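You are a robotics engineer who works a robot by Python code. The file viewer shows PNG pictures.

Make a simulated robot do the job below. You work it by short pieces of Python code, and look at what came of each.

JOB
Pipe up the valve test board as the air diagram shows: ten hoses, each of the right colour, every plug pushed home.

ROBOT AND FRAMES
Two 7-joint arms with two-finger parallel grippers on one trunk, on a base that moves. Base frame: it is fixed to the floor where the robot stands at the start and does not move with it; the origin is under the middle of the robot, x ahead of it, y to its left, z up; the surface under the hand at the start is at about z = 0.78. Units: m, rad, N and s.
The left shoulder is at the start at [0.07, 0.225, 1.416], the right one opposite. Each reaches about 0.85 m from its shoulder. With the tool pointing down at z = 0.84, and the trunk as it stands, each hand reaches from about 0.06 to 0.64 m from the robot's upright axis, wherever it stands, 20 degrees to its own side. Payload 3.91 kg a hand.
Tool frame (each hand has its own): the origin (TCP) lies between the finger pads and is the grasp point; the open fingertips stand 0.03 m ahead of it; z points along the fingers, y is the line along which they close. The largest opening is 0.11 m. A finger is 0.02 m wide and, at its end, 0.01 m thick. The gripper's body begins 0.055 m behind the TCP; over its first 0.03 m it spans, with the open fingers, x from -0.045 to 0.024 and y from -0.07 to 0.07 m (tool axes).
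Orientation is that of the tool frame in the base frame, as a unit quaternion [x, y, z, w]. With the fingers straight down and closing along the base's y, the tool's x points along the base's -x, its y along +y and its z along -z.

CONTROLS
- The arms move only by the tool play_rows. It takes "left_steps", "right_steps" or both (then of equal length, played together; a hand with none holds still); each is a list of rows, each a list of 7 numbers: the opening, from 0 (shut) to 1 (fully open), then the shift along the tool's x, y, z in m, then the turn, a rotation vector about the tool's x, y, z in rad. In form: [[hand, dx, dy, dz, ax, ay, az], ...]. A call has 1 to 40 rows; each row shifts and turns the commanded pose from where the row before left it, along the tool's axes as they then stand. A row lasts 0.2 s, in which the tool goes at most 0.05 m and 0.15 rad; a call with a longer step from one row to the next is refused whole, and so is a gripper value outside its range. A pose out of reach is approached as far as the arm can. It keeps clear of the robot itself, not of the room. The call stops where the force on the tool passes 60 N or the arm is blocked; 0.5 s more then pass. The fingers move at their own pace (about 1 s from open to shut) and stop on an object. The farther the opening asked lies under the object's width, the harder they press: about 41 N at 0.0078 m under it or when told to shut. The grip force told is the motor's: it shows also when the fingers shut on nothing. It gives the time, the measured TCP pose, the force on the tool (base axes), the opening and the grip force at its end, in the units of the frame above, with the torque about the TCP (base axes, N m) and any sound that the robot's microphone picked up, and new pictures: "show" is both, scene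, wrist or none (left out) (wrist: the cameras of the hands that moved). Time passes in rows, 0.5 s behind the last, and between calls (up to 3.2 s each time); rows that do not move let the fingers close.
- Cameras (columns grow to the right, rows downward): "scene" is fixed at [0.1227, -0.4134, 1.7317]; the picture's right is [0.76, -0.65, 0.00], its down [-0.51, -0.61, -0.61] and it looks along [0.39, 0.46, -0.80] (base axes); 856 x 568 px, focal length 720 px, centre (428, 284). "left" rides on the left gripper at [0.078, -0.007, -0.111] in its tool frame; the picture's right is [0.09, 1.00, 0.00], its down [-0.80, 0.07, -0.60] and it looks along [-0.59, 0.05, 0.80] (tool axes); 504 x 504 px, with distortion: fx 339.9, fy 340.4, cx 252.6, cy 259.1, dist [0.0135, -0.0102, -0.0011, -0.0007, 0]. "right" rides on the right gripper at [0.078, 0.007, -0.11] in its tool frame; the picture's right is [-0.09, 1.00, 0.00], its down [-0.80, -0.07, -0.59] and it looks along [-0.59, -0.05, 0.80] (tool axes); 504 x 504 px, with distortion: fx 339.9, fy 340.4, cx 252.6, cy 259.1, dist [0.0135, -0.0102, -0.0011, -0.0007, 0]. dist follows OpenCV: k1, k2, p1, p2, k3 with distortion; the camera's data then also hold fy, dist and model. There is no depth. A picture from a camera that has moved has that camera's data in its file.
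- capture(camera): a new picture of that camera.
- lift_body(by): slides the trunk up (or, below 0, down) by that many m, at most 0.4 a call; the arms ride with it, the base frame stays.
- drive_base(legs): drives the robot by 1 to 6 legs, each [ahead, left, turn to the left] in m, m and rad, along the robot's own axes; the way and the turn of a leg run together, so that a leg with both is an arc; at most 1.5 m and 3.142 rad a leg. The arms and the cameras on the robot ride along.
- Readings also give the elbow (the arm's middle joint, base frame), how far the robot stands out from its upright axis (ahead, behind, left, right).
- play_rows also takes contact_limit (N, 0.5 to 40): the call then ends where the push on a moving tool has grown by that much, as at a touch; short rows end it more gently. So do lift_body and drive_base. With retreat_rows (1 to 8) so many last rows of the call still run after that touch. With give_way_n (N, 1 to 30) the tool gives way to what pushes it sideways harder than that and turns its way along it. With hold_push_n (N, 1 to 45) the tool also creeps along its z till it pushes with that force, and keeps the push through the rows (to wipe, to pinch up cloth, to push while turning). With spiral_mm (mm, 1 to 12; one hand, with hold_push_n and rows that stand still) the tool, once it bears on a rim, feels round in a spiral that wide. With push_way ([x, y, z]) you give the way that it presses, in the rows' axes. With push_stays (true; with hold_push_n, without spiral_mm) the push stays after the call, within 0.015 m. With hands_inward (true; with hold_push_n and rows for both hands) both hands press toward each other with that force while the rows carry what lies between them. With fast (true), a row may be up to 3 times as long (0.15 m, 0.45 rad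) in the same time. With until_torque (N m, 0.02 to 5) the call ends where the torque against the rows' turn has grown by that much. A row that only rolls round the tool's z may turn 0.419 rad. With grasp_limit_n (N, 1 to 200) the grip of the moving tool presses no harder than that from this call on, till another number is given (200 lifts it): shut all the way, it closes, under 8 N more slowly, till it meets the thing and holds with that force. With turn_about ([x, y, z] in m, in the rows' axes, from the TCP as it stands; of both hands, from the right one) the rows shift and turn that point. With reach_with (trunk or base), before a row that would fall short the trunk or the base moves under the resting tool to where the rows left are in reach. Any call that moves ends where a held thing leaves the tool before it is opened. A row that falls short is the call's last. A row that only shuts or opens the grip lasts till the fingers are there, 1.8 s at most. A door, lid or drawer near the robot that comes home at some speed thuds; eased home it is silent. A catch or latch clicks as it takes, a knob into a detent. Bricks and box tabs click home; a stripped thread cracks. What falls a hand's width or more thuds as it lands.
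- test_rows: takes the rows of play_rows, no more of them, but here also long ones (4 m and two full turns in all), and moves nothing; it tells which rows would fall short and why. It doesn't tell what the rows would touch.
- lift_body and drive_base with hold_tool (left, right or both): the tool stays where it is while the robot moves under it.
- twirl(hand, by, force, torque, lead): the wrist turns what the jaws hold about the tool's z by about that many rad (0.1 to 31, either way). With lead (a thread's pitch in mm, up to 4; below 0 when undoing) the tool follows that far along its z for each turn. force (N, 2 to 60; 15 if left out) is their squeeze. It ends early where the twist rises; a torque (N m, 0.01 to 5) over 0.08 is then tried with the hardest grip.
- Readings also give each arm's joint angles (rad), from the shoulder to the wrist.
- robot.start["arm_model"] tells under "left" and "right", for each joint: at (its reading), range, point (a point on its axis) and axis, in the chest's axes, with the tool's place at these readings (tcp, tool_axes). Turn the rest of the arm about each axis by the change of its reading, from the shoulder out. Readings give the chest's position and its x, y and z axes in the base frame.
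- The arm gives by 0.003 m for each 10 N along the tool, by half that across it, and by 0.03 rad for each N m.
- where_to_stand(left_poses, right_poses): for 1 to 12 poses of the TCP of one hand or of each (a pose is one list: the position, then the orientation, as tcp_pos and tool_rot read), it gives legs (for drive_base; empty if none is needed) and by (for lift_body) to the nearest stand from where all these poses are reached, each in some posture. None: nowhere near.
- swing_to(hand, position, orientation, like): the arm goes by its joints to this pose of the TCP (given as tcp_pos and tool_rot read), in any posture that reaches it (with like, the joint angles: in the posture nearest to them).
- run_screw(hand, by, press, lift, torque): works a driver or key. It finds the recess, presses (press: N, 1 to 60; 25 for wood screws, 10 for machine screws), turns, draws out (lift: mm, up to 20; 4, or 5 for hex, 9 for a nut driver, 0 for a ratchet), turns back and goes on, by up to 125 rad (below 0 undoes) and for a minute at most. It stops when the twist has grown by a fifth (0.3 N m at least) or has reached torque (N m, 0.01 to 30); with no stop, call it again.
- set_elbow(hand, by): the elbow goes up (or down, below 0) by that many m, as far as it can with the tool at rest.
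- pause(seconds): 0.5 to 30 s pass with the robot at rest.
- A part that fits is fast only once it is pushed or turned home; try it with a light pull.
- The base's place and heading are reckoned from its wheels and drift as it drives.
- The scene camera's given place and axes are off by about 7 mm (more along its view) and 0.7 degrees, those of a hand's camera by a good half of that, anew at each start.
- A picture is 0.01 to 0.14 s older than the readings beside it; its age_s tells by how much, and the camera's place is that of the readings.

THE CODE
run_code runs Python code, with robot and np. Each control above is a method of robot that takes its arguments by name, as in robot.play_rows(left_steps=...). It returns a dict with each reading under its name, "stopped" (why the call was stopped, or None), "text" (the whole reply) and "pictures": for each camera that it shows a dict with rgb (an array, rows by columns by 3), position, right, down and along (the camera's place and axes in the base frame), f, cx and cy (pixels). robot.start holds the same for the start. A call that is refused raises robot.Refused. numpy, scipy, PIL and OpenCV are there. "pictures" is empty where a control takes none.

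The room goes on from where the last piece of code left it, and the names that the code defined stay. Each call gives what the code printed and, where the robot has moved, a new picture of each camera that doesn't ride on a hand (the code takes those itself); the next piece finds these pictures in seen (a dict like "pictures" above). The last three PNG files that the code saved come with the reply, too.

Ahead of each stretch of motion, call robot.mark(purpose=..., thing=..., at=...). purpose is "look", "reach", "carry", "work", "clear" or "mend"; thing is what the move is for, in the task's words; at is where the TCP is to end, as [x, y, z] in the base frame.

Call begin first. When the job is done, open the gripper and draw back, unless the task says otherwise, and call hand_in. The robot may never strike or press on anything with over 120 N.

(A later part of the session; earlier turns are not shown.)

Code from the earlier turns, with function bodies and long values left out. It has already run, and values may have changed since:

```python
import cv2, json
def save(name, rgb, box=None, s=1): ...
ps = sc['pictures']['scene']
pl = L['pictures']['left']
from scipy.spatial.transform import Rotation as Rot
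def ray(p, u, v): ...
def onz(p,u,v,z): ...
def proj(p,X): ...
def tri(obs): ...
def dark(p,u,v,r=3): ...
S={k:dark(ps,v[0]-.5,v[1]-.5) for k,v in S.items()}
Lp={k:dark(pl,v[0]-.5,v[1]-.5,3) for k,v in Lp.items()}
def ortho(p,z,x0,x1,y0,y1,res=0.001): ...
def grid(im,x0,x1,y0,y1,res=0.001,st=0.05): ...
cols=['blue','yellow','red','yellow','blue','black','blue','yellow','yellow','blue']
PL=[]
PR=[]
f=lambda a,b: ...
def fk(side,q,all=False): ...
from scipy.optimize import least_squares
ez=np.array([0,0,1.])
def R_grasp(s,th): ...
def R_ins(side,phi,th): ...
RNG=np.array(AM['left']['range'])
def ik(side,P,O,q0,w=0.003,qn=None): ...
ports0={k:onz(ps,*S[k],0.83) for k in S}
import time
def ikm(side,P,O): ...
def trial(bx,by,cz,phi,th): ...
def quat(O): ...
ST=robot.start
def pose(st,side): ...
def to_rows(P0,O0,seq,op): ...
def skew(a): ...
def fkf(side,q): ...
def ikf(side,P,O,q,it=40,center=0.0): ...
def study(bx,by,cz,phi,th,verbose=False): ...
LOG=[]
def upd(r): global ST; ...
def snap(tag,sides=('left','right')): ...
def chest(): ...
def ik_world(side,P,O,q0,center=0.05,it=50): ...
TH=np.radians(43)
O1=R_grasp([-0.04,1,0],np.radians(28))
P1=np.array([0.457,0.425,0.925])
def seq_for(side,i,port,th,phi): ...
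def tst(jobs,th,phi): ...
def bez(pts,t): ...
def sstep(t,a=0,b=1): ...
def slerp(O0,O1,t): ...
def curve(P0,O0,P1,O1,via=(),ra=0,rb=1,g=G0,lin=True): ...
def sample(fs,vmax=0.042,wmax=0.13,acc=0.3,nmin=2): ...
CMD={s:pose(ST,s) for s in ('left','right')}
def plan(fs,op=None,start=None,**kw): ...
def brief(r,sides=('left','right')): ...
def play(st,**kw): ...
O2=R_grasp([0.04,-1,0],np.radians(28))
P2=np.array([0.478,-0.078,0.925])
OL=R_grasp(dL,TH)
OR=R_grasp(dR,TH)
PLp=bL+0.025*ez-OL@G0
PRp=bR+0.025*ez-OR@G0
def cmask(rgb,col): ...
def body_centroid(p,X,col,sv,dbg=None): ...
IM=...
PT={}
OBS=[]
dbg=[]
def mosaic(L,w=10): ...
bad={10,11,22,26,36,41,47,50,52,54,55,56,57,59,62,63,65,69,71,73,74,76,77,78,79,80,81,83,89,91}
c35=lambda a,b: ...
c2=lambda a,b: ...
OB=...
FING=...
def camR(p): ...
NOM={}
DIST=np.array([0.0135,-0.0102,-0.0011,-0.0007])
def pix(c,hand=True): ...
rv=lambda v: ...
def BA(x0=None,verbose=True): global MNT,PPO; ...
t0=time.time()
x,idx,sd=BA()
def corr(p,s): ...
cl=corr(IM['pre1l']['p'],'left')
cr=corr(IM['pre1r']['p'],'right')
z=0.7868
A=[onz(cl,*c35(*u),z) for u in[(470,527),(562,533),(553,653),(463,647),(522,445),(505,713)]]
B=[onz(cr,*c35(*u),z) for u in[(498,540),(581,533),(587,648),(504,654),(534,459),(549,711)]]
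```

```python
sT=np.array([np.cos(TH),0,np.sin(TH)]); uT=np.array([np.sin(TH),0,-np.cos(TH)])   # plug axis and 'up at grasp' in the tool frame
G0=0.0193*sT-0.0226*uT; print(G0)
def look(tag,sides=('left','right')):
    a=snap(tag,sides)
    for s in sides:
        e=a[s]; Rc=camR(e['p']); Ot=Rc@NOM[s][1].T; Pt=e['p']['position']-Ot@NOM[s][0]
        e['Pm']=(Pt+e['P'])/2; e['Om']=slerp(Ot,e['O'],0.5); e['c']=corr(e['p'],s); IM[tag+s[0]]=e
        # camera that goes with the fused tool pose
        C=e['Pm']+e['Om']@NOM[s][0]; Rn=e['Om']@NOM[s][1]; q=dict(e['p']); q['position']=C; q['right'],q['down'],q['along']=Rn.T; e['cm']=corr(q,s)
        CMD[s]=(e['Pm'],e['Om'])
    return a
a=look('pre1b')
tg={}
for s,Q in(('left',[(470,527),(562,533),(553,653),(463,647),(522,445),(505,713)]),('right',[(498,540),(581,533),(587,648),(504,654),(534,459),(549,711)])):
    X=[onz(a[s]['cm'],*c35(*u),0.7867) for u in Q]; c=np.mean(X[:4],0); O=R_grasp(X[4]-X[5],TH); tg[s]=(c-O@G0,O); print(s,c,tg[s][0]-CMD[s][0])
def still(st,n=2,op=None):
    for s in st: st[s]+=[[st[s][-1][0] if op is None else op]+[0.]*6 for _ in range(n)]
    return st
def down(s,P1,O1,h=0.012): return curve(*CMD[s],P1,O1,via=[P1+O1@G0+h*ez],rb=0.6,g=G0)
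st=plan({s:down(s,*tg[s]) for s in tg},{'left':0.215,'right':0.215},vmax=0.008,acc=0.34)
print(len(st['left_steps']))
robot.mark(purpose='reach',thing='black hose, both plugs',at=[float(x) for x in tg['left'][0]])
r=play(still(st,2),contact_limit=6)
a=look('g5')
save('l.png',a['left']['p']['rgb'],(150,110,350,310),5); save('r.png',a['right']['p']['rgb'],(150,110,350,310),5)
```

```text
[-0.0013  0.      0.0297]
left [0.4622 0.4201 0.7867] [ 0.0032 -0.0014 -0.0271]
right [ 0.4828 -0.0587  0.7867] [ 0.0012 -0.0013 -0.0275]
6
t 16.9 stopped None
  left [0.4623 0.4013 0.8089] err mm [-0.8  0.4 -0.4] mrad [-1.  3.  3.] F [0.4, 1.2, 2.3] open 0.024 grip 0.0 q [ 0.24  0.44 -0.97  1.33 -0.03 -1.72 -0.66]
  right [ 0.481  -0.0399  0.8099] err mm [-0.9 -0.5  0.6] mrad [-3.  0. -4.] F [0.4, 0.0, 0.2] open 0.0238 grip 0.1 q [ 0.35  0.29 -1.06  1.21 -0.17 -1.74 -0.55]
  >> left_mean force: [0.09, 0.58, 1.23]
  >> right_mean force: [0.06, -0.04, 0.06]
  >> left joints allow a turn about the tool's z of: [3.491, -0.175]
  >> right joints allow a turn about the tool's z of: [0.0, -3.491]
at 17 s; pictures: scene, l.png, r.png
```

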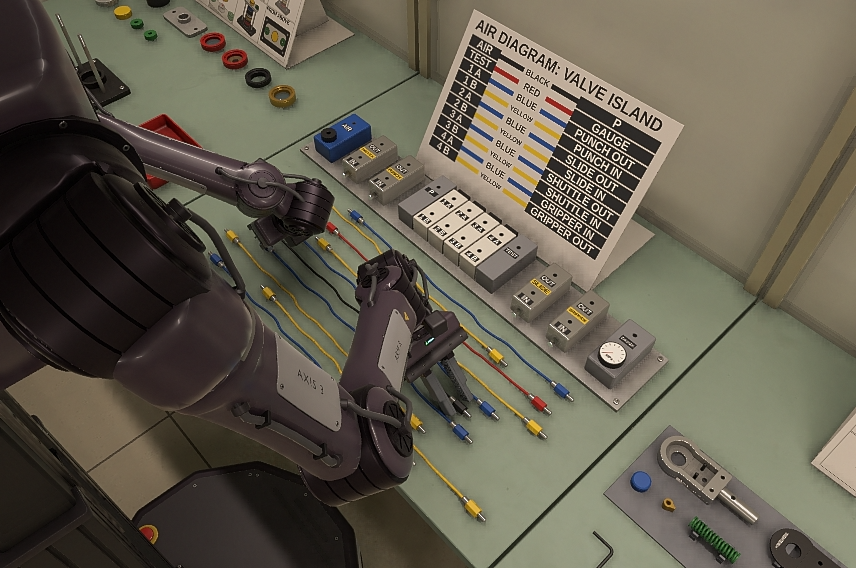

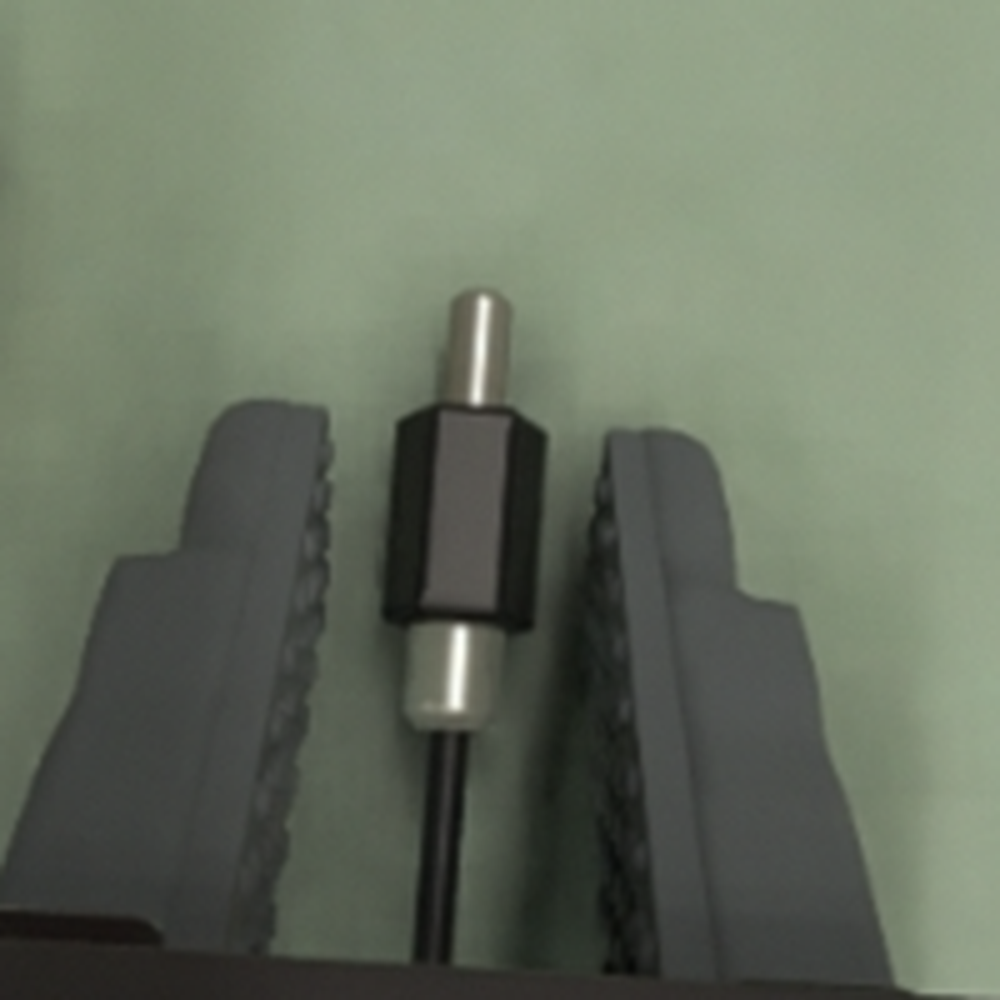

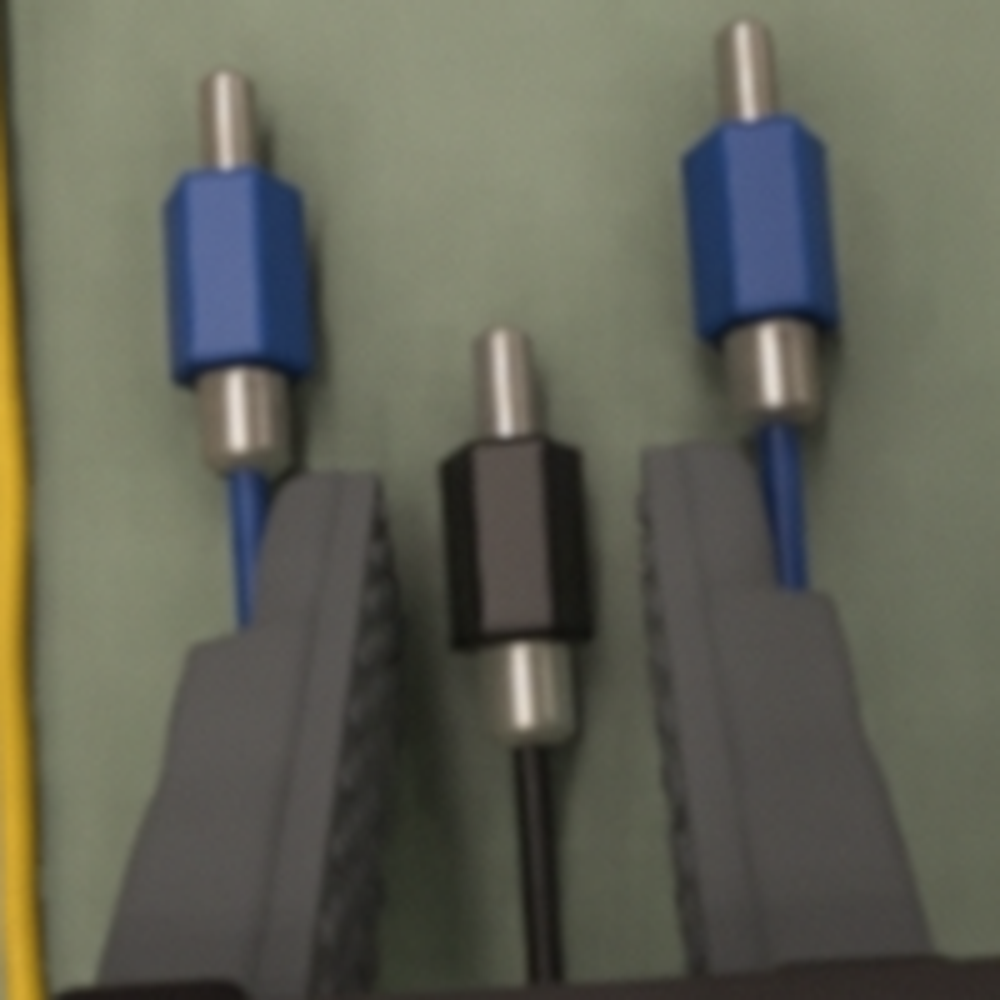

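```python
c5=lambda a,b: np.array([150+a/5-.5,110+b/5-.5])
for s,Q in(('left',[(396,425),(549,435),(531,632),(383,618),(483,287),(447,731)]),('right',[(441,462),(583,452),(594,640),(452,650),(501,324),(534,746)])):
    e=a[s]; X=[onz(e['cm'],*c5(*u),0.7867) for u in Q]; c=np.mean(X[:4],0); g=e['Om'].T@(c-e['Pm'])
    print(s,e['Pm'],c,'s,y,u',round(g@sT,4),round(g[1],4),round(g@uT,4),'w',np.linalg.norm(X[0]-X[1]),np.linalg.norm(X[2]-X[3]),'len',np.linalg.norm(X[0]-X[3]),'tip',np.linalg.norm(X[4]-c))
def wrow(s,op,d): return [float(op)]+[float(x) for x in CMD[s][1].T@np.array(d,float)]+[0.,0.,0.]
Z=[0.]*6
robot.mark(purpose='reach',thing='black hose, both plugs',at=[float(x) for x in CMD['left'][0]])
r=play({'left_steps':[[0.215]+Z,[0.]+Z,[0.]+Z,[0.]+Z],'right_steps':[wrow('right',0.215,[0,0,-0.0008]),[0.]+Z,[0.]+Z,[0.]+Z]})
a=look('g5c')
save('l.png',a['left']['p']['rgb'],(150,110,350,310),5); save('r.png',a['right']['p']['rgb'],(150,110,350,310),5)
```

```text
left [0.463  0.4016 0.8095] [0.4624 0.4202 0.7867] s,y,u 0.0186 0.0004 -0.0228 w 0.014676110211385537 0.014051689562982804 len 0.018699288934970786 tip 0.02366076744817466
right [ 0.4819 -0.0391  0.81  ] [ 0.4828 -0.0592  0.7867] s,y,u 0.02 -0.0001 -0.0234 w 0.014339547528439096 0.01416105692212246 len 0.019218894812839164 tip 0.023466255500957194
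t 18.2 stopped None
  left [0.4624 0.401  0.8089] err mm [-0.6 -0.6 -0.6] mrad [ 0. -1. -2.] F [1.0, 0.1, 3.6] open 0.0134 grip 41.1 q [ 0.24  0.44 -0.97  1.33 -0.03 -1.72 -0.66]
  right [ 0.482  -0.0394  0.8093] err mm [ 0.1 -0.3  0.1] mrad [-1.  2. -1.] F [0.9, -0.3, -0.6] open 0.0132 grip 41.1 q [ 0.35  0.29 -1.06  1.2  -0.17 -1.74 -0.55]
  >> left_mean force: [0.57, 0.17, 2.46]
  >> right_mean force: [-0.2, -0.25, 0.27]
  >> left joints allow a turn about the tool's z of: [3.491, -0.175]
  >> right joints allow a turn about the tool's z of: [0.0, -3.491]
at 18 s; pictures: scene, l.png, r.png
```

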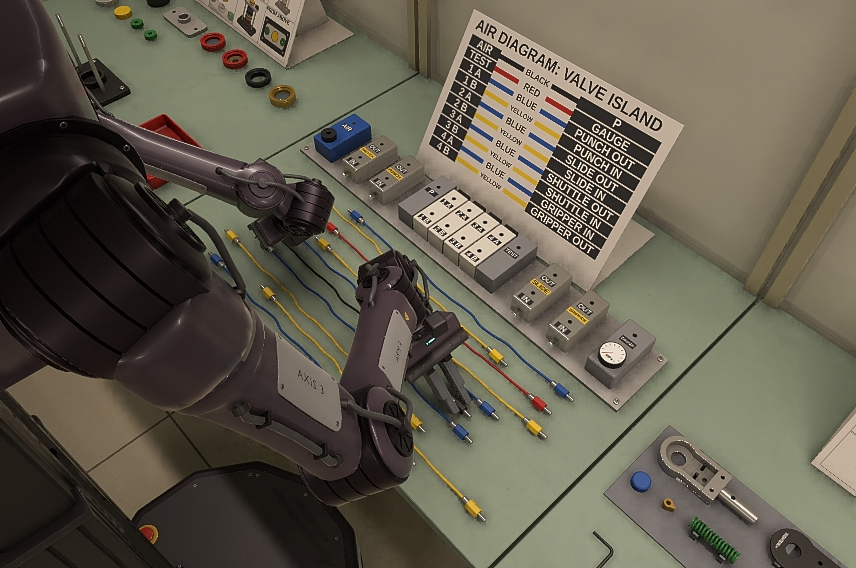

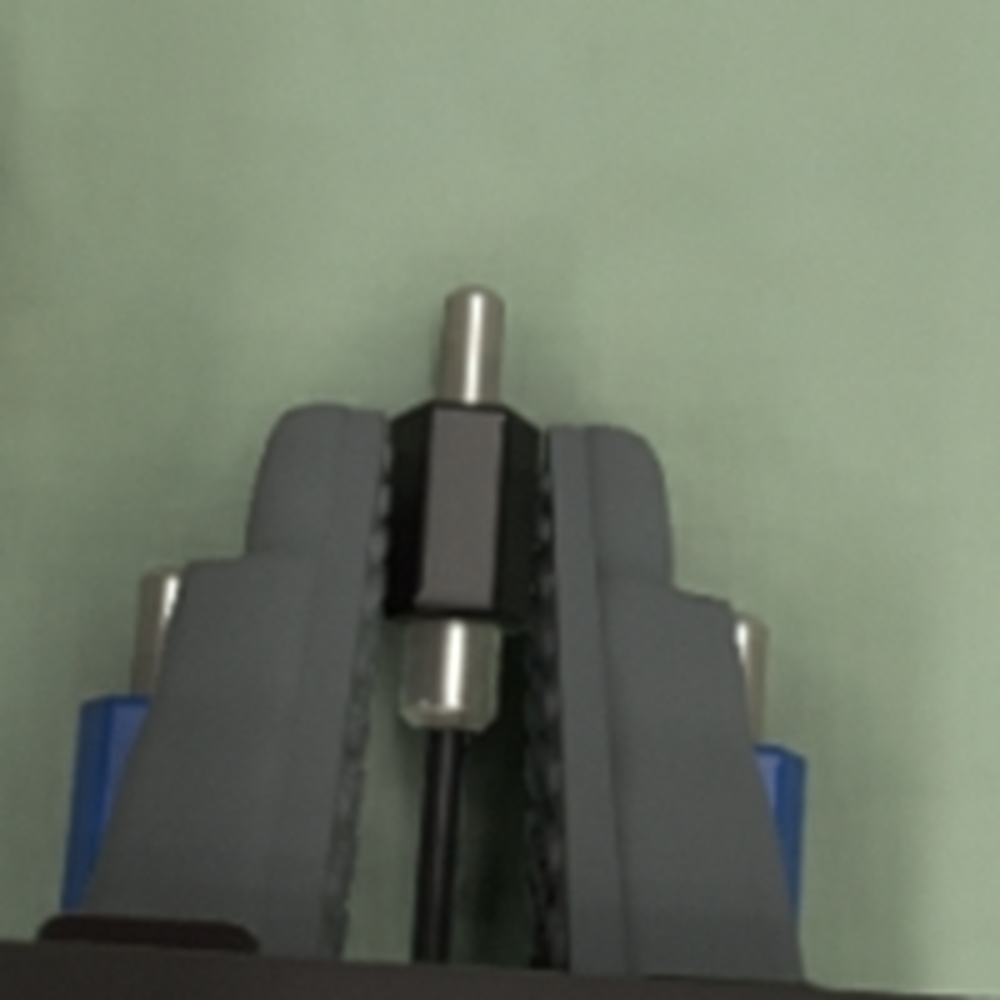

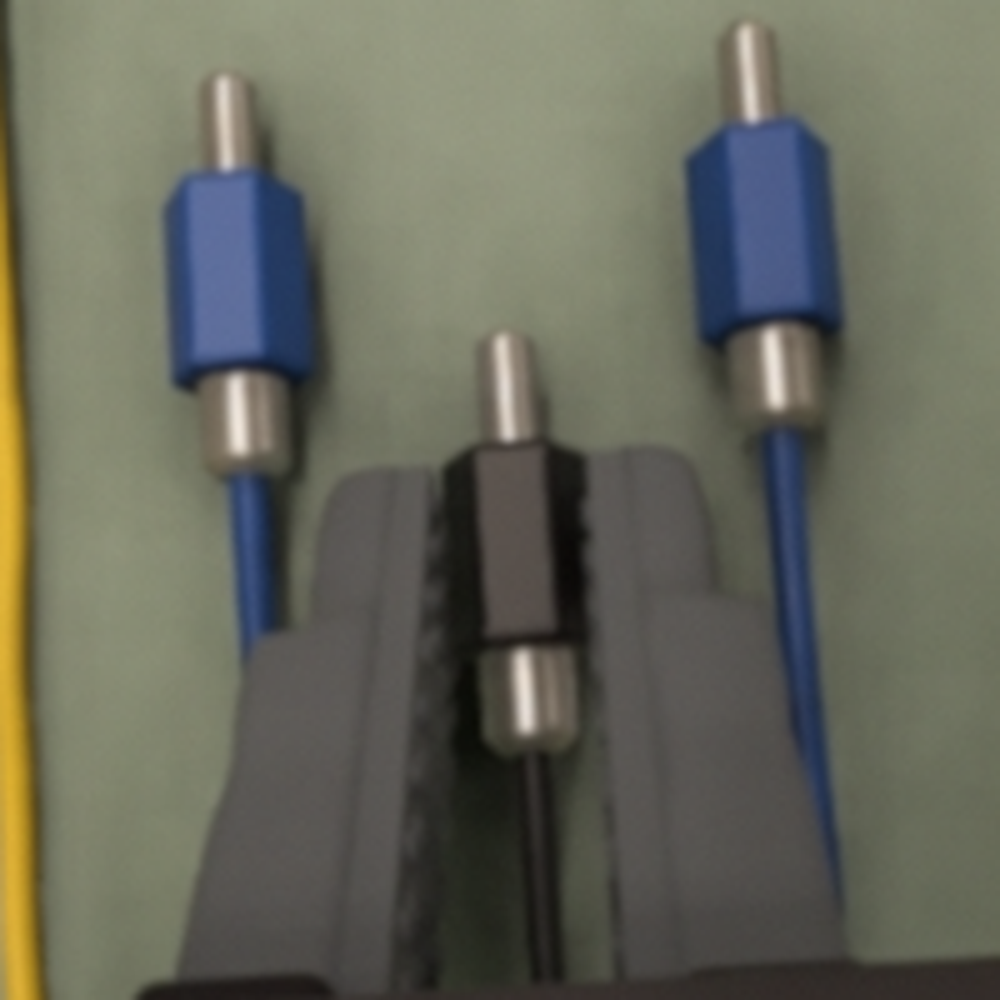

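```python
GH={'left':0.0187*sT-0.0223*uT,'right':0.0196*sT-0.0226*uT}
TIP=0.0237; ZH=0.8247
def ins_pose(s,port,phi,h):   # h: height of the stem's tip over the port's top
    O=R_ins(s,np.radians(phi),TH); return np.r_[PT[port][:2],ZH+h+TIP]-O@GH[s],O
def carry_curves(ports,phis,h=0.008,up0=0.13,up1=0.13,dx1=0.0):
    fs={}
    for s,port,phi in zip(('left','right'),ports,phis):
        P1,O1=ins_pose(s,port,phi,h); P0,O0=CMD[s]; g=GH[s]; a0=P0+O0@g; a1=P1+O1@g
        inw=np.array([0,-0.012 if s=='left' else 0.012,0])
        fs[s]=curve(P0,O0,P1,O1,via=[a0+up0*ez+inw,a1+up1*ez+[dx1,0,0]],ra=0.04,rb=0.85,g=g,lin=False)
    return fs
fs=carry_curves(('AIR','P'),(60,60))
for t in np.linspace(0,1,11):
    pl_,ol=fs['left'](t); pr_,or_=fs['right'](t); A=pl_+ol@GH['left']; B=pr_+or_@GH['right']
    print(round(t,1),A.round(3),B.round(3),round(np.linalg.norm(A-B),3),(ol@sT).round(2),'wrists',round(np.linalg.norm(pl_-0.19*ol[:,2]-pr_+0.19*or_[:,2]),3))
st=plan(fs,wmax=0.12); print(len(st['left_steps']),robot.test_rows(**st)['text'])
```

```text
0.0 [0.462 0.42  0.787] [ 0.483 -0.059  0.786] 0.48 [-0.05  1.    0.  ] wrists 0.182
0.1 [0.469 0.419 0.824] [ 0.49  -0.047  0.823] 0.467 [-0.06  1.   -0.02] wrists 0.176
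0.2 [0.489 0.424 0.857] [ 0.509 -0.02   0.856] 0.445 [-0.12  0.98 -0.15] wrists 0.196
0.3 [0.518 0.434 0.884] [0.536 0.018 0.883] 0.416 [-0.2   0.91 -0.35] wrists 0.242
0.4 [0.553 0.446 0.905] [0.569 0.063 0.905] 0.384 [-0.24  0.77 -0.59] wrists 0.306
0.5 [0.591 0.459 0.919] [0.606 0.111 0.919] 0.349 [-0.23  0.56 -0.8 ] wrists 0.368
0.6 [0.629 0.473 0.926] [0.642 0.159 0.925] 0.315 [-0.16  0.32 -0.93] wrists 0.41
0.7 [0.664 0.487 0.923] [0.676 0.203 0.923] 0.284 [-0.07  0.13 -0.99] wrists 0.424
0.8 [0.692 0.498 0.912] [0.703 0.239 0.912] 0.259 [-0.01  0.02 -1.  ] wrists 0.418
0.9 [0.712 0.505 0.89 ] [0.722 0.263 0.89 ] 0.242 [ 0. -0. -1.] wrists 0.404
1.0 [0.719 0.508 0.856] [0.729 0.272 0.856] 0.236 [ 0. -0. -1.] wrists 0.397
21 left hand would fall short: row 13 (row 13: the arm would meet the robot's body; short by 0.008 m and 0.07 rad; another posture of the arm reaches the last pose; with reach_with the robot looks for a place from which the rows are in reach)
right hand would fall short: row 15 (row 15: the arm would meet the robot's body; short by 0.009 m and 0.052 rad; another posture of the arm reaches the last pose; with reach_with the robot looks for a place from which the rows are in reach)
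at 18 s; pictures: scene
```

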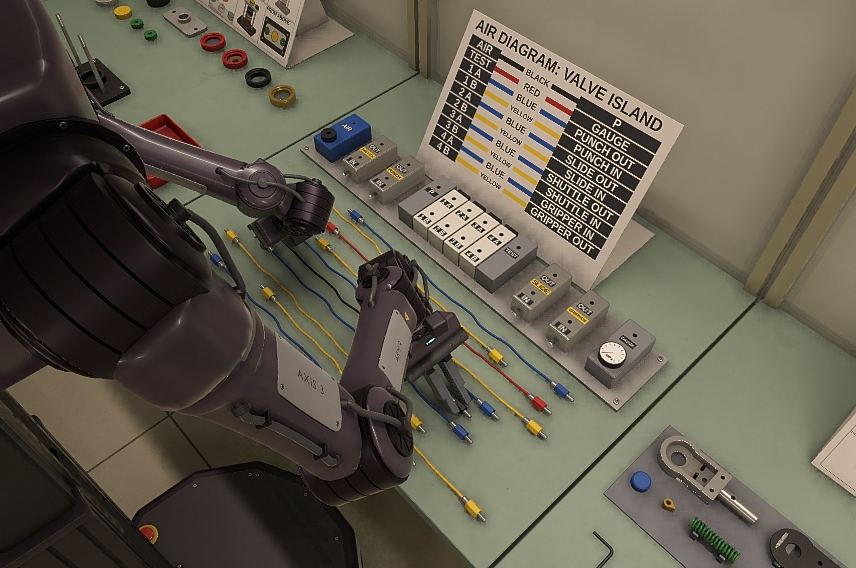

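```python
def T(st):
    try: t=robot.test_rows(**st)['text']
    except robot.Refused as e: t='REFUSED '+str(e)
    return t.replace('; with reach_with the robot looks for a place from which the rows are in reach','').replace('; another posture of the arm reaches the last pose','')
print('L only',T({'left_steps':st['left_steps']}))
print('R only',T({'right_steps':st['right_steps']}))
st2=plan(fs,wmax=0.07,vmax=0.03); print(len(st2['left_steps']),T(st2))
for ph in (45,75):
    st2=plan(carry_curves(('AIR','P'),(ph,ph)),wmax=0.12); print(ph,len(st2['left_steps']),T(st2))
st2=plan(carry_curves(('AIR','P'),(60,60),up0=0.1,up1=0.08),wmax=0.12); print('low',len(st2['left_steps']),T(st2))
tt=sample(list(fs.values()),wmax=0.12)
for s in fs:
    q=np.array(ST[s+'_joint angles'])
    for k,t in enumerate(tt):
        q,e,mg,pts=ik_world(s,*fs[s](t),q,center=0,it=10)
        if k%2==0: print(s,k+1,round(t,2),q.round(2),pts[3].round(2),round(e,4))
```

```text
L only left hand would fall short: row 13 (row 13: the arm would meet the robot's body; short by 0.008 m and 0.07 rad)
R only right hand would fall short: row 15 (row 15: the arm would meet the robot's body; short by 0.009 m and 0.052 rad)
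32 left hand would fall short: row 20 (row 20: the arm would meet the robot's body; short by 0.006 m and 0.035 rad)
right hand would fall short: row 29 (row 29: the arm would meet the robot's body; short by 0.02 m and 0.035 rad)
45 20 right hand would fall short: row 13 (row 13: the arm would meet the robot's body; short by 0.021 m and 0.122 rad)
75 22 left hand would fall short: row 14 (row 14: the arm would meet the robot's body; short by 0.004 m and 0.035 rad)
right hand would fall short: row 19 (row 19: the arm would meet the robot's body; short by 0.035 m and 0.105 rad)
low 20 left hand would fall short: row 14 (row 14: the arm would meet the robot's body; short by 0.006 m and 0.035 rad)
right hand would fall short: row 15 (row 15: the arm would meet the robot's body; short by 0.011 m and 0.052 rad)
left 1 0.03 [ 0.24  0.45 -0.95  1.36 -0.04 -1.75 -0.68] [0.23 0.49 1.11] 0.0
left 3 0.16 [ 0.18  0.49 -0.78  1.55 -0.03 -1.8  -0.75] [0.21 0.5  1.12] 0.0
left 5 0.26 [ 0.08  0.46 -0.51  1.67  0.01 -1.74 -0.86] [0.19 0.49 1.11] 0.0
left 7 0.34 [ 0.    0.34 -0.25  1.72  0.03 -1.66 -0.97] [0.17 0.47 1.1 ] 0.0
left 9 0.41 [-0.01  0.16  0.    1.74  0.03 -1.58 -1.1 ] [0.16 0.42 1.08] 0.0
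left 11 0.48 [ 0.06 -0.04  0.26  1.72 -0.01 -1.52 -1.22] [0.18 0.36 1.08] 0.0
left 13 0.55 [ 0.2  -0.22  0.55  1.66 -0.06 -1.47 -1.34] [0.22 0.31 1.09] 0.0
left 15 0.62 [ 0.4  -0.33  0.86  1.56 -0.12 -1.43 -1.43] [0.27 0.29 1.12] 0.0
left 17 0.72 [ 0.62 -0.34  1.18  1.4  -0.18 -1.39 -1.49] [0.32 0.29 1.15] 0.0
left 19 0.9 [ 0.73 -0.19  1.33  1.08 -0.2  -1.25 -1.53] [0.35 0.33 1.16] 0.0
left 21 1.0 [ 0.72 -0.1   1.35  0.89 -0.2  -1.14 -1.56] [0.35 0.36 1.16] 0.0
right 1 0.03 [ 0.35  0.29 -1.04  1.23 -0.18 -1.77 -0.56] [ 0.26 -0.15  1.11] 0.0
right 3 0.16 [ 0.33  0.28 -0.93  1.39 -0.17 -1.85 -0.59] [ 0.25 -0.15  1.11] 0.0
right 5 0.26 [ 0.31  0.23 -0.8   1.48 -0.12 -1.82 -0.59] [ 0.25 -0.14  1.1 ] 0.0
right 7 0.34 [ 0.28  0.17 -0.7   1.53 -0.06 -1.75 -0.57] [ 0.24 -0.12  1.1 ] 0.0
right 9 0.41 [ 0.25  0.11 -0.61  1.55 -0.01 -1.64 -0.54] [ 0.24 -0.1   1.09] 0.0
right 11 0.48 [ 0.22  0.03 -0.53  1.55  0.03 -1.51 -0.51] [ 0.23 -0.08  1.09] 0.0
right 13 0.55 [ 0.19 -0.06 -0.47  1.53  0.06 -1.34 -0.47] [ 0.22 -0.05  1.09] 0.0
right 15 0.62 [ 0.17 -0.16 -0.4   1.46  0.08 -1.13 -0.42] [ 0.22 -0.02  1.09] 0.0
right 17 0.72 [ 0.19 -0.27 -0.33  1.31  0.07 -0.86 -0.36] [0.22 0.01 1.1 ] 0.0
right 19 0.9 [ 0.37 -0.37 -0.28  0.9   0.07 -0.56 -0.29] [0.27 0.03 1.13] 0.0
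right 21 1.0 [ 0.49 -0.39 -0.25  0.63  0.06 -0.4  -0.26] [0.29 0.04 1.15] 0.0
at 18 s; pictures: scene
```

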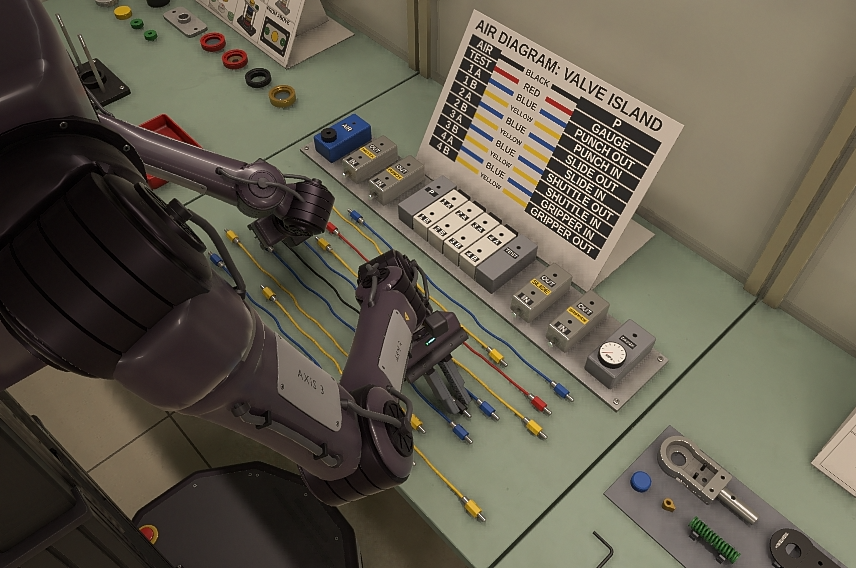

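```python
def simq(s,f,q,n=40,show=0):
    Q=[]
    for k,t in enumerate(np.linspace(0,1,n+1)[1:]):
        q,e,mg,pts=ik_world(s,*f(t),q,center=0,it=4); Q.append(q)
    return np.array(Q)
f=curve(np.array([0.5958,-0.2883,0.9818]),Rot.from_quat([0.001,1,0,-0.001]).as_matrix(),P2,O2)
print(simq('right',f,[0.368,0.206,0.3,1.379,0.339,-1.803,-0.684])[-1].round(2),'real [0.04 0.42 -0.54 1.81 -0.19 -1.86 -0.9]')
print(simq('right',curve(P2,O2,PRp,OR),[0.04,0.42,-0.54,1.81,-0.19,-1.86,-0.9])[-1].round(2),'real [0.33 0.33 -1.03 1.34 -0.18 -1.81 -0.57]')
print(simq('left',curve(P1,O1,PLp,OL),[-0.09,0.52,-0.44,1.88,-0.01,-1.82,-1.04])[-1].round(2),'real [0.22 0.49 -0.94 1.45 -0.03 -1.78 -0.68]')
def ycurve(P0,O0,P1,O1,via,g,ry,rr):
    # turn split into a roll about the closing axis and a yaw about the vertical
    y0,y1=O0[:,1],O1[:,1]; yaw=np.arctan2(np.cross(y0,y1)[2],y0[:2]@y1[:2]); Om=rv(-yaw*ez)@O1
    pts=[P0+O0@g]+list(via)+[P1+O1@g]
    def f(t):
        O=rv(yaw*sstep(t,*ry)*ez)@slerp(O0,Om,sstep(t,*rr)); return bez(pts,t)-O@g,O
    return f
def carry_curves(ports,phis,h=0.008,up0=0.13,up1=0.13,dx1=0.0,ry=(0.04,0.85),rr=(0.04,0.85)):
    fs={}
    for s,port,phi in zip(('left','right'),ports,phis):
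        P1,O1=ins_pose(s,port,phi,h); P0,O0=CMD[s]; g=GH[s]; a0=P0+O0@g; a1=P1+O1@g
        inw=np.array([0,-0.006 if s=='left' else 0.006,0])
        fs[s]=ycurve(P0,O0,P1,O1,[a0+up0*ez+inw,a1+up1*ez+[dx1,0,0]],g,ry,rr)
    return fs
for ry,rr in (((0,.85),(0,.85)),((0.3,.9),(0,.6)),((0.45,.95),(0,.5)),((0,.55),(0.1,.9))):
    for ph in (45,60):
        fs=carry_curves(('AIR','P'),(ph,ph),ry=ry,rr=rr)
        Ql=simq('left',fs['left'],ST['left_joint angles']);Qr=simq('right',fs['right'],ST['right_joint angles'])
        st2=plan(fs,wmax=0.13); print(ry,rr,ph,len(st2['left_steps']),Ql[:,1].min().round(2),Ql[-1].round(2),Qr[:,1].min().round(2),Qr[-1].round(2),'\n   ',T(st2))
```

```text
[ 0.05  0.42 -0.55  1.79 -0.16 -1.86 -0.92] real [0.04 0.42 -0.54 1.81 -0.19 -1.86 -0.9]
[ 0.34  0.32 -1.03  1.31 -0.17 -1.81 -0.58] real [0.33 0.33 -1.03 1.34 -0.18 -1.81 -0.57]
[ 0.22  0.48 -0.93  1.44 -0.02 -1.79 -0.7 ] real [0.22 0.49 -0.94 1.45 -0.03 -1.78 -0.68]
(0, 0.85) (0, 0.85) 45 19 -0.22 [ 0.79  0.09  1.33  0.59 -0.08 -1.24 -1.83] -0.39 [ 0.57 -0.38  0.02  0.56 -0.19 -0.48 -0.56] 
    right hand would fall short: row 10, 11, 12, 13, 14, 15, 16, 17 (row 10: the arm would meet the robot's body; short by 0.011 m and 0.07 rad)
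(0, 0.85) (0, 0.85) 60 20 -0.32 [ 0.75 -0.11  1.39  0.89 -0.1  -1.15 -1.68] -0.39 [ 0.49 -0.39 -0.21  0.63  0.07 -0.4  -0.29] 
    right hand would fall short: row 11, 12, 13, 14, 15, 16, 17, 18 (row 11: the arm would meet the robot's body; short by 0.014 m and 0.087 rad)
(0.3, 0.9) (0, 0.6) 45 21 -0.23 [ 0.81  0.09  1.35  0.59  0.   -1.24 -1.91] -0.39 [ 0.57 -0.38  0.02  0.56 -0.19 -0.48 -0.57] 
    right hand would fall short: row 10, 11, 12, 13, 14, 15, 16, 17, 18, 19, 20, 21 (row 10: the arm would meet the robot's body; short by 0.008 m and 0.07 rad)
(0.3, 0.9) (0, 0.6) 60 23 -0.26 [ 0.8  -0.12  1.44  0.9   0.03 -1.15 -1.84] -0.39 [ 0.49 -0.39 -0.21  0.63  0.07 -0.4  -0.3 ] 
    right hand would fall short: row 10, 11, 12, 13, 14, 15, 16, 17, 18, 19, 20, 21, 22, 23 (row 10: the arm would meet the robot's body; short by 0.008 m and 0.07 rad)
(0.45, 0.95) (0, 0.5) 45 23 -0.27 [ 0.81  0.09  1.35  0.59  0.   -1.24 -1.91] -0.39 [ 0.57 -0.39  0.04  0.56 -0.18 -0.49 -0.59] 
    right hand would fall short: row 10, 11, 12, 13, 14, 15, 16, 17, 18, 19, 20, 21, 22, 23 (row 10: the arm would meet the robot's body; short by 0.006 m and 0.07 rad)
(0.45, 0.95) (0, 0.5) 60 24 -0.27 [ 0.8  -0.12  1.45  0.9   0.04 -1.15 -1.84] -0.39 [ 0.49 -0.39 -0.2   0.63  0.07 -0.4  -0.31] 
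    right hand would fall short: row 10, 11, 12, 13, 14, 15, 16, 17, 18, 19, 20, 21, 22, 23, 24 (row 10: the arm would meet the robot's body; short by 0.007 m and 0.07 rad)
(0, 0.55) (0.1, 0.9) 45 20 -0.2 [ 0.78  0.1   1.32  0.58 -0.12 -1.24 -1.78] -0.39 [ 0.57 -0.38  0.02  0.56 -0.19 -0.48 -0.56] 
    right hand would fall short: row 12, 13, 14, 15, 16, 17, 18 (row 12: the arm would meet the robot's body; short by 0.02 m and 0.105 rad)
(0, 0.55) (0.1, 0.9) 60 21 -0.3 [ 0.73 -0.1   1.36  0.89 -0.18 -1.14 -1.58] -0.39 [ 0.49 -0.39 -0.23  0.63  0.07 -0.4  -0.28] 
    right hand would fall short: row 13, 14, 15, 16, 17, 18, 19 (row 13: the arm would meet the robot's body; short by 0.016 m and 0.087 rad)
at 18 s; pictures: scene
```

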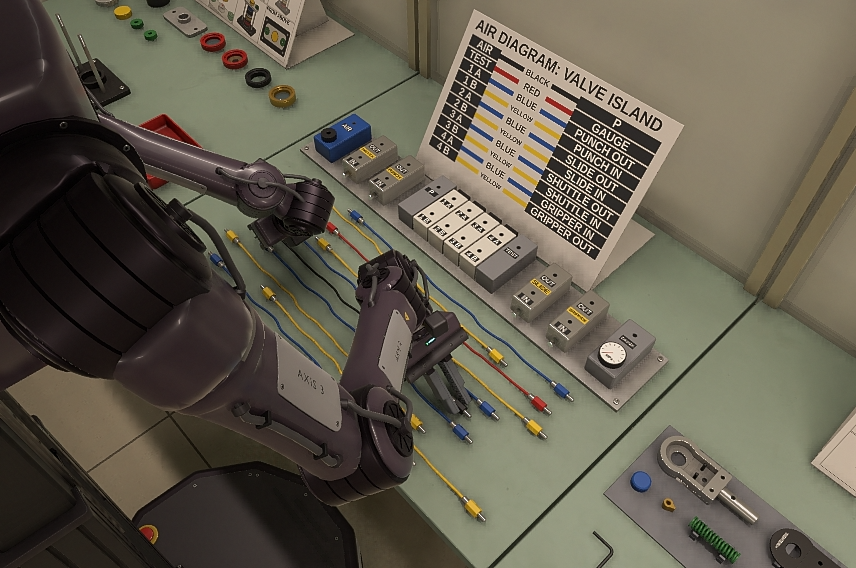

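```python
def simfast(s,f,q,n=24):
    C,Rc=chest(); Q=[];E=[];EL=[]; q=np.array(q,float)
    for t in np.linspace(0,1,n+1)[1:]:
        P,O=f(t); q,e,mg,pts=ikf(s,Rc.T@(P-C),Rc.T@O,q,3,0); Q.append(q);E.append(e);EL.append(pts)
    return np.array(Q),np.array(E),np.array(EL)
def shaped(s,P0,O0,P1,O1,via,g,q0,ra=0.02,rb=0.88,out=0.255,verbose=True):
    pts=[P0+O0@g]+list(via)+[P1+O1@g]; w0=Rot.from_matrix(O1@O0.T).as_rotvec(); sg=1 if s=='left' else -1
    def mk(w):
        def f(t):
            u=sstep(t,ra,rb); O=rv(6.75*u*(1-u)**2*w[:3]+6.75*u*u*(1-u)*w[3:])@rv(u*w0)@O0
            return bez(pts,t)-O@g,O
        return f
    def res(w):
        Q,E,EL=simfast(s,mk(w),q0); d=np.diff(np.vstack([q0,Q]),axis=0)
        mg=np.minimum(Q-RNG[:,0],RNG[:,1]-Q)
        return np.r_[1.0*d.ravel(),0.25*w,6*np.clip(out-sg*EL[:,3,1],0,None),2*np.clip(0.12-mg,0,None).ravel(),20*np.clip(E-0.002,0,None)]
    sol=least_squares(res,np.zeros(6),diff_step=None,x_scale=0.3,max_nfev=14,ftol=1e-3)
    f=mk(sol.x); Q,E,EL=simfast(s,f,q0,40)
    if verbose: print(s,'w',sol.x.round(2),'min j2',Q[:,1].min().round(2),'margin',np.minimum(Q-RNG[:,0],RNG[:,1]-Q).min().round(2),'err',E.max().round(4),'end',Q[-1].round(2))
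    f.q=Q[-1]; return f
def carry_curves(ports,phis,h=0.008,up0=0.13,up1=0.12,dx1=0.0):
    fs={}
    for s,port,phi in zip(('left','right'),ports,phis):
        P1,O1=ins_pose(s,port,phi,h); P0,O0=CMD[s]; g=GH[s]; a0=P0+O0@g; a1=P1+O1@g
        inw=np.array([0,-0.004 if s=='left' else 0.004,0])
        fs[s]=shaped(s,P0,O0,P1,O1,[a0+up0*ez+inw,a1+up1*ez+[dx1,0,0]],g,np.array(ST[s+'_joint angles']))
    return fs
def report(fs,n=10):
    for t in np.linspace(0,1,n+1):
        pl_,ol=fs['left'](t); pr_,or_=fs['right'](t); A=pl_+ol@GH['left']; B=pr_+or_@GH['right']
        print(round(t,1),A.round(3),B.round(3),round(np.linalg.norm(A-B),3),(ol@sT).round(2),(or_@sT).round(2),'wrists',round(np.linalg.norm(pl_-0.19*ol[:,2]-pr_+0.19*or_[:,2]),3))
t0=time.time(); fs=carry_curves(('AIR','P'),(60,55)); print(time.time()-t0); report(fs)
st=plan(fs); print(len(st['left_steps']),T(st))
```

```text
left w [-0.1  -0.21 -0.32  0.42 -0.16 -0.13] min j2 0.19 margin 0.25 err 0.0 end [ 0.48  0.28  0.57  0.68 -0.88 -0.6  -0.41]
right w [-0.29 -0.28  0.1   0.1  -0.42 -0.12] min j2 -0.09 margin 0.16 err 0.0 end [ 0.78 -0.09 -1.23  0.62 -0.17 -0.31  0.88]
6.270776271820068
0.0 [0.462 0.42  0.787] [ 0.483 -0.059  0.786] 0.48 [-0.05  1.    0.  ] [ 0.04 -1.    0.  ] wrists 0.182
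0.1 [0.469 0.421 0.824] [ 0.49  -0.049  0.823] 0.471 [-0.02  1.   -0.05] [ 0.04 -1.    0.02] wrists 0.18
0.2 [0.489 0.428 0.856] [ 0.509 -0.023  0.855] 0.451 [ 0.09  0.98 -0.2 ] [ 0.03 -1.    0.  ] wrists 0.195
0.3 [0.518 0.437 0.882] [0.536 0.014 0.881] 0.424 [ 0.21  0.92 -0.33] [ 0.04 -0.99 -0.14] wrists 0.226
0.4 [0.553 0.449 0.902] [0.569 0.059 0.902] 0.39 [ 0.25  0.87 -0.43] [ 0.13 -0.9  -0.41] wrists 0.269
0.5 [0.591 0.462 0.916] [0.606 0.108 0.915] 0.355 [ 0.21  0.8  -0.55] [ 0.24 -0.67 -0.7 ] wrists 0.317
0.6 [0.629 0.476 0.921] [0.642 0.157 0.921] 0.319 [ 0.13  0.66 -0.74] [ 0.28 -0.37 -0.89] wrists 0.364
0.7 [0.664 0.488 0.919] [0.676 0.201 0.919] 0.287 [ 0.05  0.39 -0.92] [ 0.18 -0.13 -0.97] wrists 0.401
0.8 [0.692 0.498 0.908] [0.703 0.238 0.908] 0.261 [ 0.01  0.1  -1.  ] [ 0.05 -0.02 -1.  ] wrists 0.421
0.9 [0.712 0.505 0.887] [0.722 0.263 0.887] 0.243 [-0.  0. -1.] [ 0.  0. -1.] wrists 0.416
1.0 [0.719 0.508 0.856] [0.729 0.272 0.856] 0.236 [-0.  0. -1.] [ 0.  0. -1.] wrists 0.409
25 right hand would fall short: row 6, 7, 22 (row 6: the arm would meet the robot's body; short by 0.009 m and 0.07 rad)
at 18 s; pictures: scene
```

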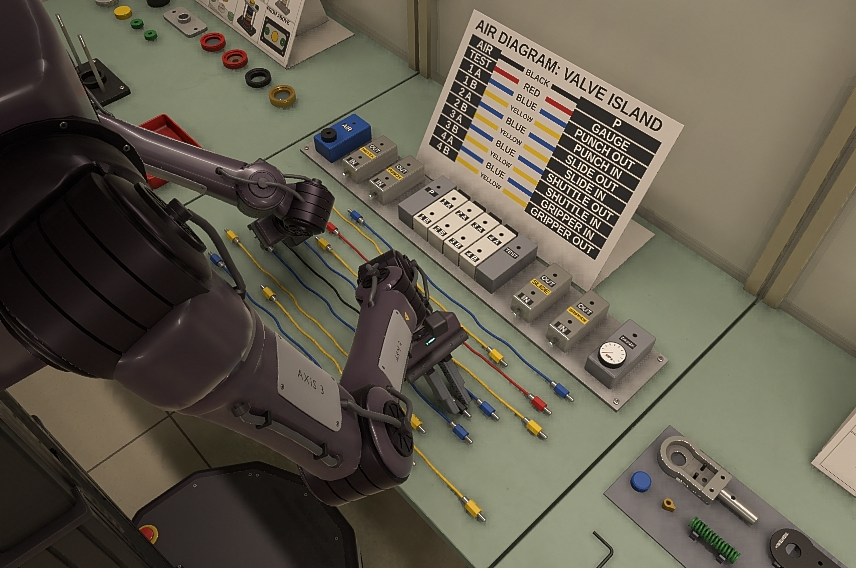

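```python
n=8
sl=[wrow('left',0,[0,0.015,0.002])]*n; sr=[wrow('right',0,[0,0.015,0.002])]*n
print('both same shift:',T({'left_steps':sl,'right_steps':sr}))
print('right only:',T({'right_steps':sr}))
sr=[wrow('right',0,[0,0.005,0.0])]*16
print('right only fine:',T({'right_steps':sr}))
print('R only path',T({'right_steps':st['right_steps']}))
```

```text
both same shift: every row is in reach
right only: right hand would fall short: row 8 (row 8: the arm would meet the other arm; short by 0.016 m and 0.0 rad; no clear posture reaches the last pose from here; it does with the base 0.071 m ahead and 0.071 to the left; it does with the tool turned by [0.175, 0.14, -0.122] rad about the base axes)
right only fine: every row is in reach
R only path right hand would fall short: row 6, 7, 22 (row 6: the arm would meet the robot's body; short by 0.009 m and 0.07 rad)
at 18 s; pictures: scene
```

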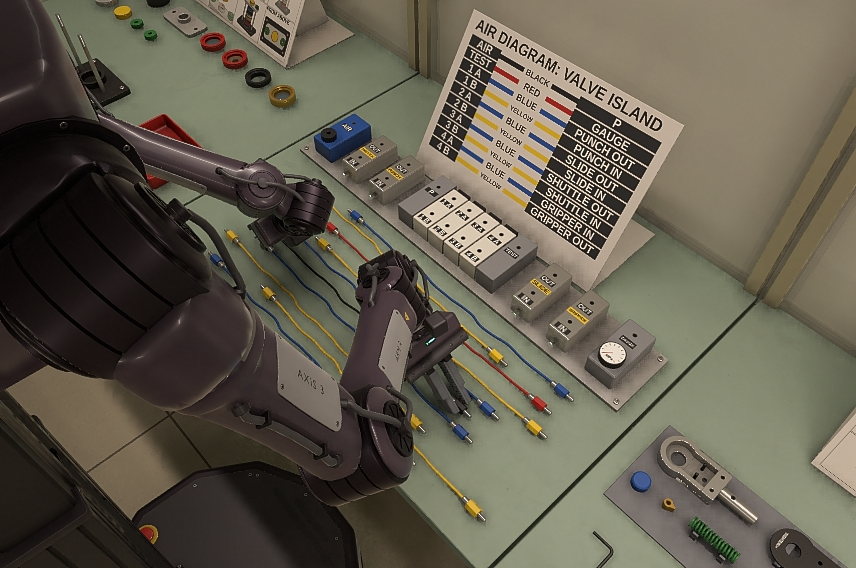

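```python
tt=sample(list(fs.values()))
def qrows(s,f,tt):
    q=np.array(ST[s+'_joint angles']); tp=0; out=[]
    for t in tt:
        for u in np.linspace(tp,t,4)[1:]: q,e,mg,pts=ik_world(s,*f(u),q,center=0,it=3)
        tp=t; out.append((q,pts))
    return out
for k,(q,pts) in enumerate(qrows('right',fs['right'],tt)): print(k+1,q.round(2),(pts[3]-chest()[0]).round(2))
```

```text
1 [ 0.35  0.29 -1.04  1.23 -0.18 -1.77 -0.56] [ 0.17 -0.29 -0.27]
2 [ 0.36  0.31 -1.06  1.31 -0.17 -1.82 -0.53] [ 0.18 -0.3  -0.27]
3 [ 0.4   0.33 -1.13  1.37 -0.15 -1.84 -0.45] [ 0.19 -0.31 -0.26]
4 [ 0.45  0.35 -1.22  1.42 -0.12 -1.84 -0.36] [ 0.2  -0.31 -0.26]
5 [ 0.5   0.36 -1.3   1.47 -0.09 -1.83 -0.25] [ 0.21 -0.31 -0.25]
6 [ 0.55  0.38 -1.37  1.51 -0.05 -1.79 -0.16] [ 0.22 -0.32 -0.24]
7 [ 0.6   0.4  -1.44  1.55 -0.02 -1.74 -0.06] [ 0.23 -0.32 -0.23]
8 [ 0.65  0.41 -1.5   1.58  0.02 -1.68  0.02] [ 0.24 -0.33 -0.22]
9 [ 0.69  0.43 -1.56  1.61  0.06 -1.62  0.11] [ 0.24 -0.33 -0.22]
10 [ 0.74  0.45 -1.61  1.64  0.11 -1.54  0.19] [ 0.25 -0.34 -0.21]
11 [ 0.78  0.46 -1.66  1.65  0.16 -1.46  0.26] [ 0.26 -0.34 -0.2 ]
12 [ 0.81  0.47 -1.7   1.66  0.22 -1.36  0.32] [ 0.26 -0.34 -0.19]
13 [ 0.82  0.47 -1.72  1.65  0.28 -1.26  0.37] [ 0.26 -0.34 -0.19]
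14 [ 0.81  0.47 -1.71  1.63  0.32 -1.16  0.42] [ 0.26 -0.35 -0.19]
15 [ 0.78  0.47 -1.67  1.6   0.32 -1.04  0.48] [ 0.26 -0.34 -0.2 ]
16 [ 0.75  0.46 -1.6   1.56  0.29 -0.93  0.55] [ 0.25 -0.34 -0.2 ]
17 [ 0.72  0.43 -1.52  1.51  0.23 -0.82  0.62] [ 0.25 -0.33 -0.21]
18 [ 0.7   0.4  -1.45  1.46  0.15 -0.74  0.7 ] [ 0.25 -0.32 -0.22]
19 [ 0.69  0.36 -1.39  1.39  0.07 -0.68  0.76] [ 0.25 -0.31 -0.22]
20 [ 0.69  0.31 -1.33  1.32 -0.02 -0.63  0.82] [ 0.25 -0.3  -0.22]
21 [ 0.7   0.25 -1.28  1.24 -0.1  -0.58  0.87] [ 0.26 -0.28 -0.22]
22 [ 0.72  0.18 -1.23  1.12 -0.18 -0.53  0.91] [ 0.27 -0.26 -0.22]
23 [ 0.76  0.05 -1.21  0.91 -0.22 -0.45  0.91] [ 0.28 -0.22 -0.21]
24 [ 0.77 -0.05 -1.23  0.71 -0.19 -0.36  0.89] [ 0.28 -0.19 -0.21]
25 [ 0.78 -0.09 -1.23  0.62 -0.17 -0.31  0.88] [ 0.28 -0.18 -0.21]
at 18 s; pictures: none, as the robot has not moved
```

```python
CAMH=np.array([0.09,0,-0.118])
def camclear(s,q):
    p,o,pts,_=fkf(s,q); c=p+o@CAMH; a,b=pts[3],pts[4]; t=np.clip((c-a)@(b-a)/((b-a)@(b-a)),0,1); return np.linalg.norm(c-a-t*(b-a))
print([round(camclear('right',q),3) for q,_ in qrows('right',fs['right'],tt)[:12]])
for s,q in(('right',[0.33,0.33,-1.03,1.34,-0.18,-1.81,-0.57]),('right',[0.04,0.42,-0.54,1.81,-0.19,-1.86,-0.9]),('right',[0.368,0.206,0.3,1.379,0.339,-1.803,-0.684]),('left',[0.22,0.49,-0.94,1.45,-0.03,-1.78,-0.68]),('left',[0.22,0.27,-1.17,1.43,0,-1.9,-0.47])): print(s,round(camclear(s,np.array(q)),3))
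```

```text
[np.float64(0.075), np.float64(0.07), np.float64(0.064), np.float64(0.059), np.float64(0.055), np.float64(0.055), np.float64(0.058), np.float64(0.063), np.float64(0.07), np.float64(0.077), np.float64(0.085), np.float64(0.093)]
right 0.073
right 0.088
right 0.075
left 0.08
left 0.06
at 18 s; pictures: none, as the robot has not moved
```

```python
def simfast(s,f,q,n=24):
    C,Rc=chest(); Q=[];E=[];EL=[];CC=[]; q=np.array(q,float)
    for t in np.linspace(0,1,n+1)[1:]:
        P,O=f(t); P=Rc.T@(P-C); O=Rc.T@O; q,e,mg,pts=ikf(s,P,O,q,3,0); Q.append(q);E.append(e);EL.append(pts)
        c=P+O@CAMH; a,b=pts[3],pts[4]; u=min(1,max(0,(c-a)@(b-a)/((b-a)@(b-a)))); CC.append(np.linalg.norm(c-a-u*(b-a)))
    return np.array(Q),np.array(E),np.array(EL),np.array(CC)
def shaped(s,P0,O0,P1,O1,via,g,q0,ra=0.02,rb=0.88,out=0.255,verbose=True,qend=None,wend=0.0):
    pts=[P0+O0@g]+list(via)+[P1+O1@g]; w0=Rot.from_matrix(O1@O0.T).as_rotvec(); sg=1 if s=='left' else -1
    def mk(w):
        def f(t):
            u=sstep(t,ra,rb); O=rv(6.75*u*(1-u)**2*w[:3]+6.75*u*u*(1-u)*w[3:])@rv(u*w0)@O0
            return bez(pts,t)-O@g,O
        return f
    def res(w):
        Q,E,EL,CC=simfast(s,mk(w),q0); d=np.diff(np.vstack([q0,Q]),axis=0)
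        mg=np.minimum(Q-RNG[:,0],RNG[:,1]-Q)
        return np.r_[1.0*d.ravel(),0.25*w,6*np.clip(out-sg*EL[:,3,1],0,None),2*np.clip(0.12-mg,0,None).ravel(),20*np.clip(E-0.002,0,None),40*np.clip(0.071-CC,0,None),[] if qend is None else wend*(Q[-1]-qend)]
    sol=least_squares(res,np.zeros(6),x_scale=0.3,max_nfev=16,ftol=1e-3)
    f=mk(sol.x); Q,E,EL,CC=simfast(s,f,q0,40)
    if verbose: print(s,'w',sol.x.round(2),'min j2',Q[:,1].min().round(2),'margin',np.minimum(Q-RNG[:,0],RNG[:,1]-Q).min().round(2),'cam',CC.min().round(3),'err',E.max().round(4),'end',Q[-1].round(2))
    f.q=Q[-1]; return f
fs=carry_curves(('AIR','P'),(60,50)); report(fs,5)
st=plan(fs); print(len(st['left_steps']),T(st))
```

```text
left w [-0.09 -0.22 -0.35  0.42 -0.18 -0.15] min j2 0.32 margin 0.25 cam 0.082 err 0.0 end [ 0.47  0.36  0.37  0.67 -0.9  -0.45 -0.24]
right w [-0.14 -0.26  0.33  0.08 -0.45 -0.06] min j2 -0.1 margin 0.21 cam 0.07 err 0.0 end [ 0.77 -0.1  -1.13  0.59 -0.24 -0.25  0.73]
0.0 [0.462 0.42  0.787] [ 0.483 -0.059  0.786] 0.48 [-0.05  1.    0.  ] [ 0.04 -1.    0.  ] wrists 0.182
0.2 [0.489 0.428 0.856] [ 0.509 -0.023  0.855] 0.451 [ 0.11  0.98 -0.19] [ 0.18 -0.98 -0.07] wrists 0.212
0.4 [0.553 0.449 0.902] [0.569 0.059 0.902] 0.39 [ 0.3   0.86 -0.41] [ 0.38 -0.81 -0.45] wrists 0.319
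0.6 [0.629 0.476 0.921] [0.642 0.157 0.921] 0.319 [ 0.16  0.67 -0.73] [ 0.36 -0.34 -0.87] wrists 0.392
0.8 [0.692 0.498 0.908] [0.703 0.238 0.908] 0.261 [ 0.01  0.1  -0.99] [ 0.06 -0.02 -1.  ] wrists 0.433
1.0 [0.719 0.508 0.856] [0.729 0.272 0.856] 0.236 [-0.  0. -1.] [ 0. -0. -1.] wrists 0.421
25 every row is in reach
at 18 s; pictures: scene
```

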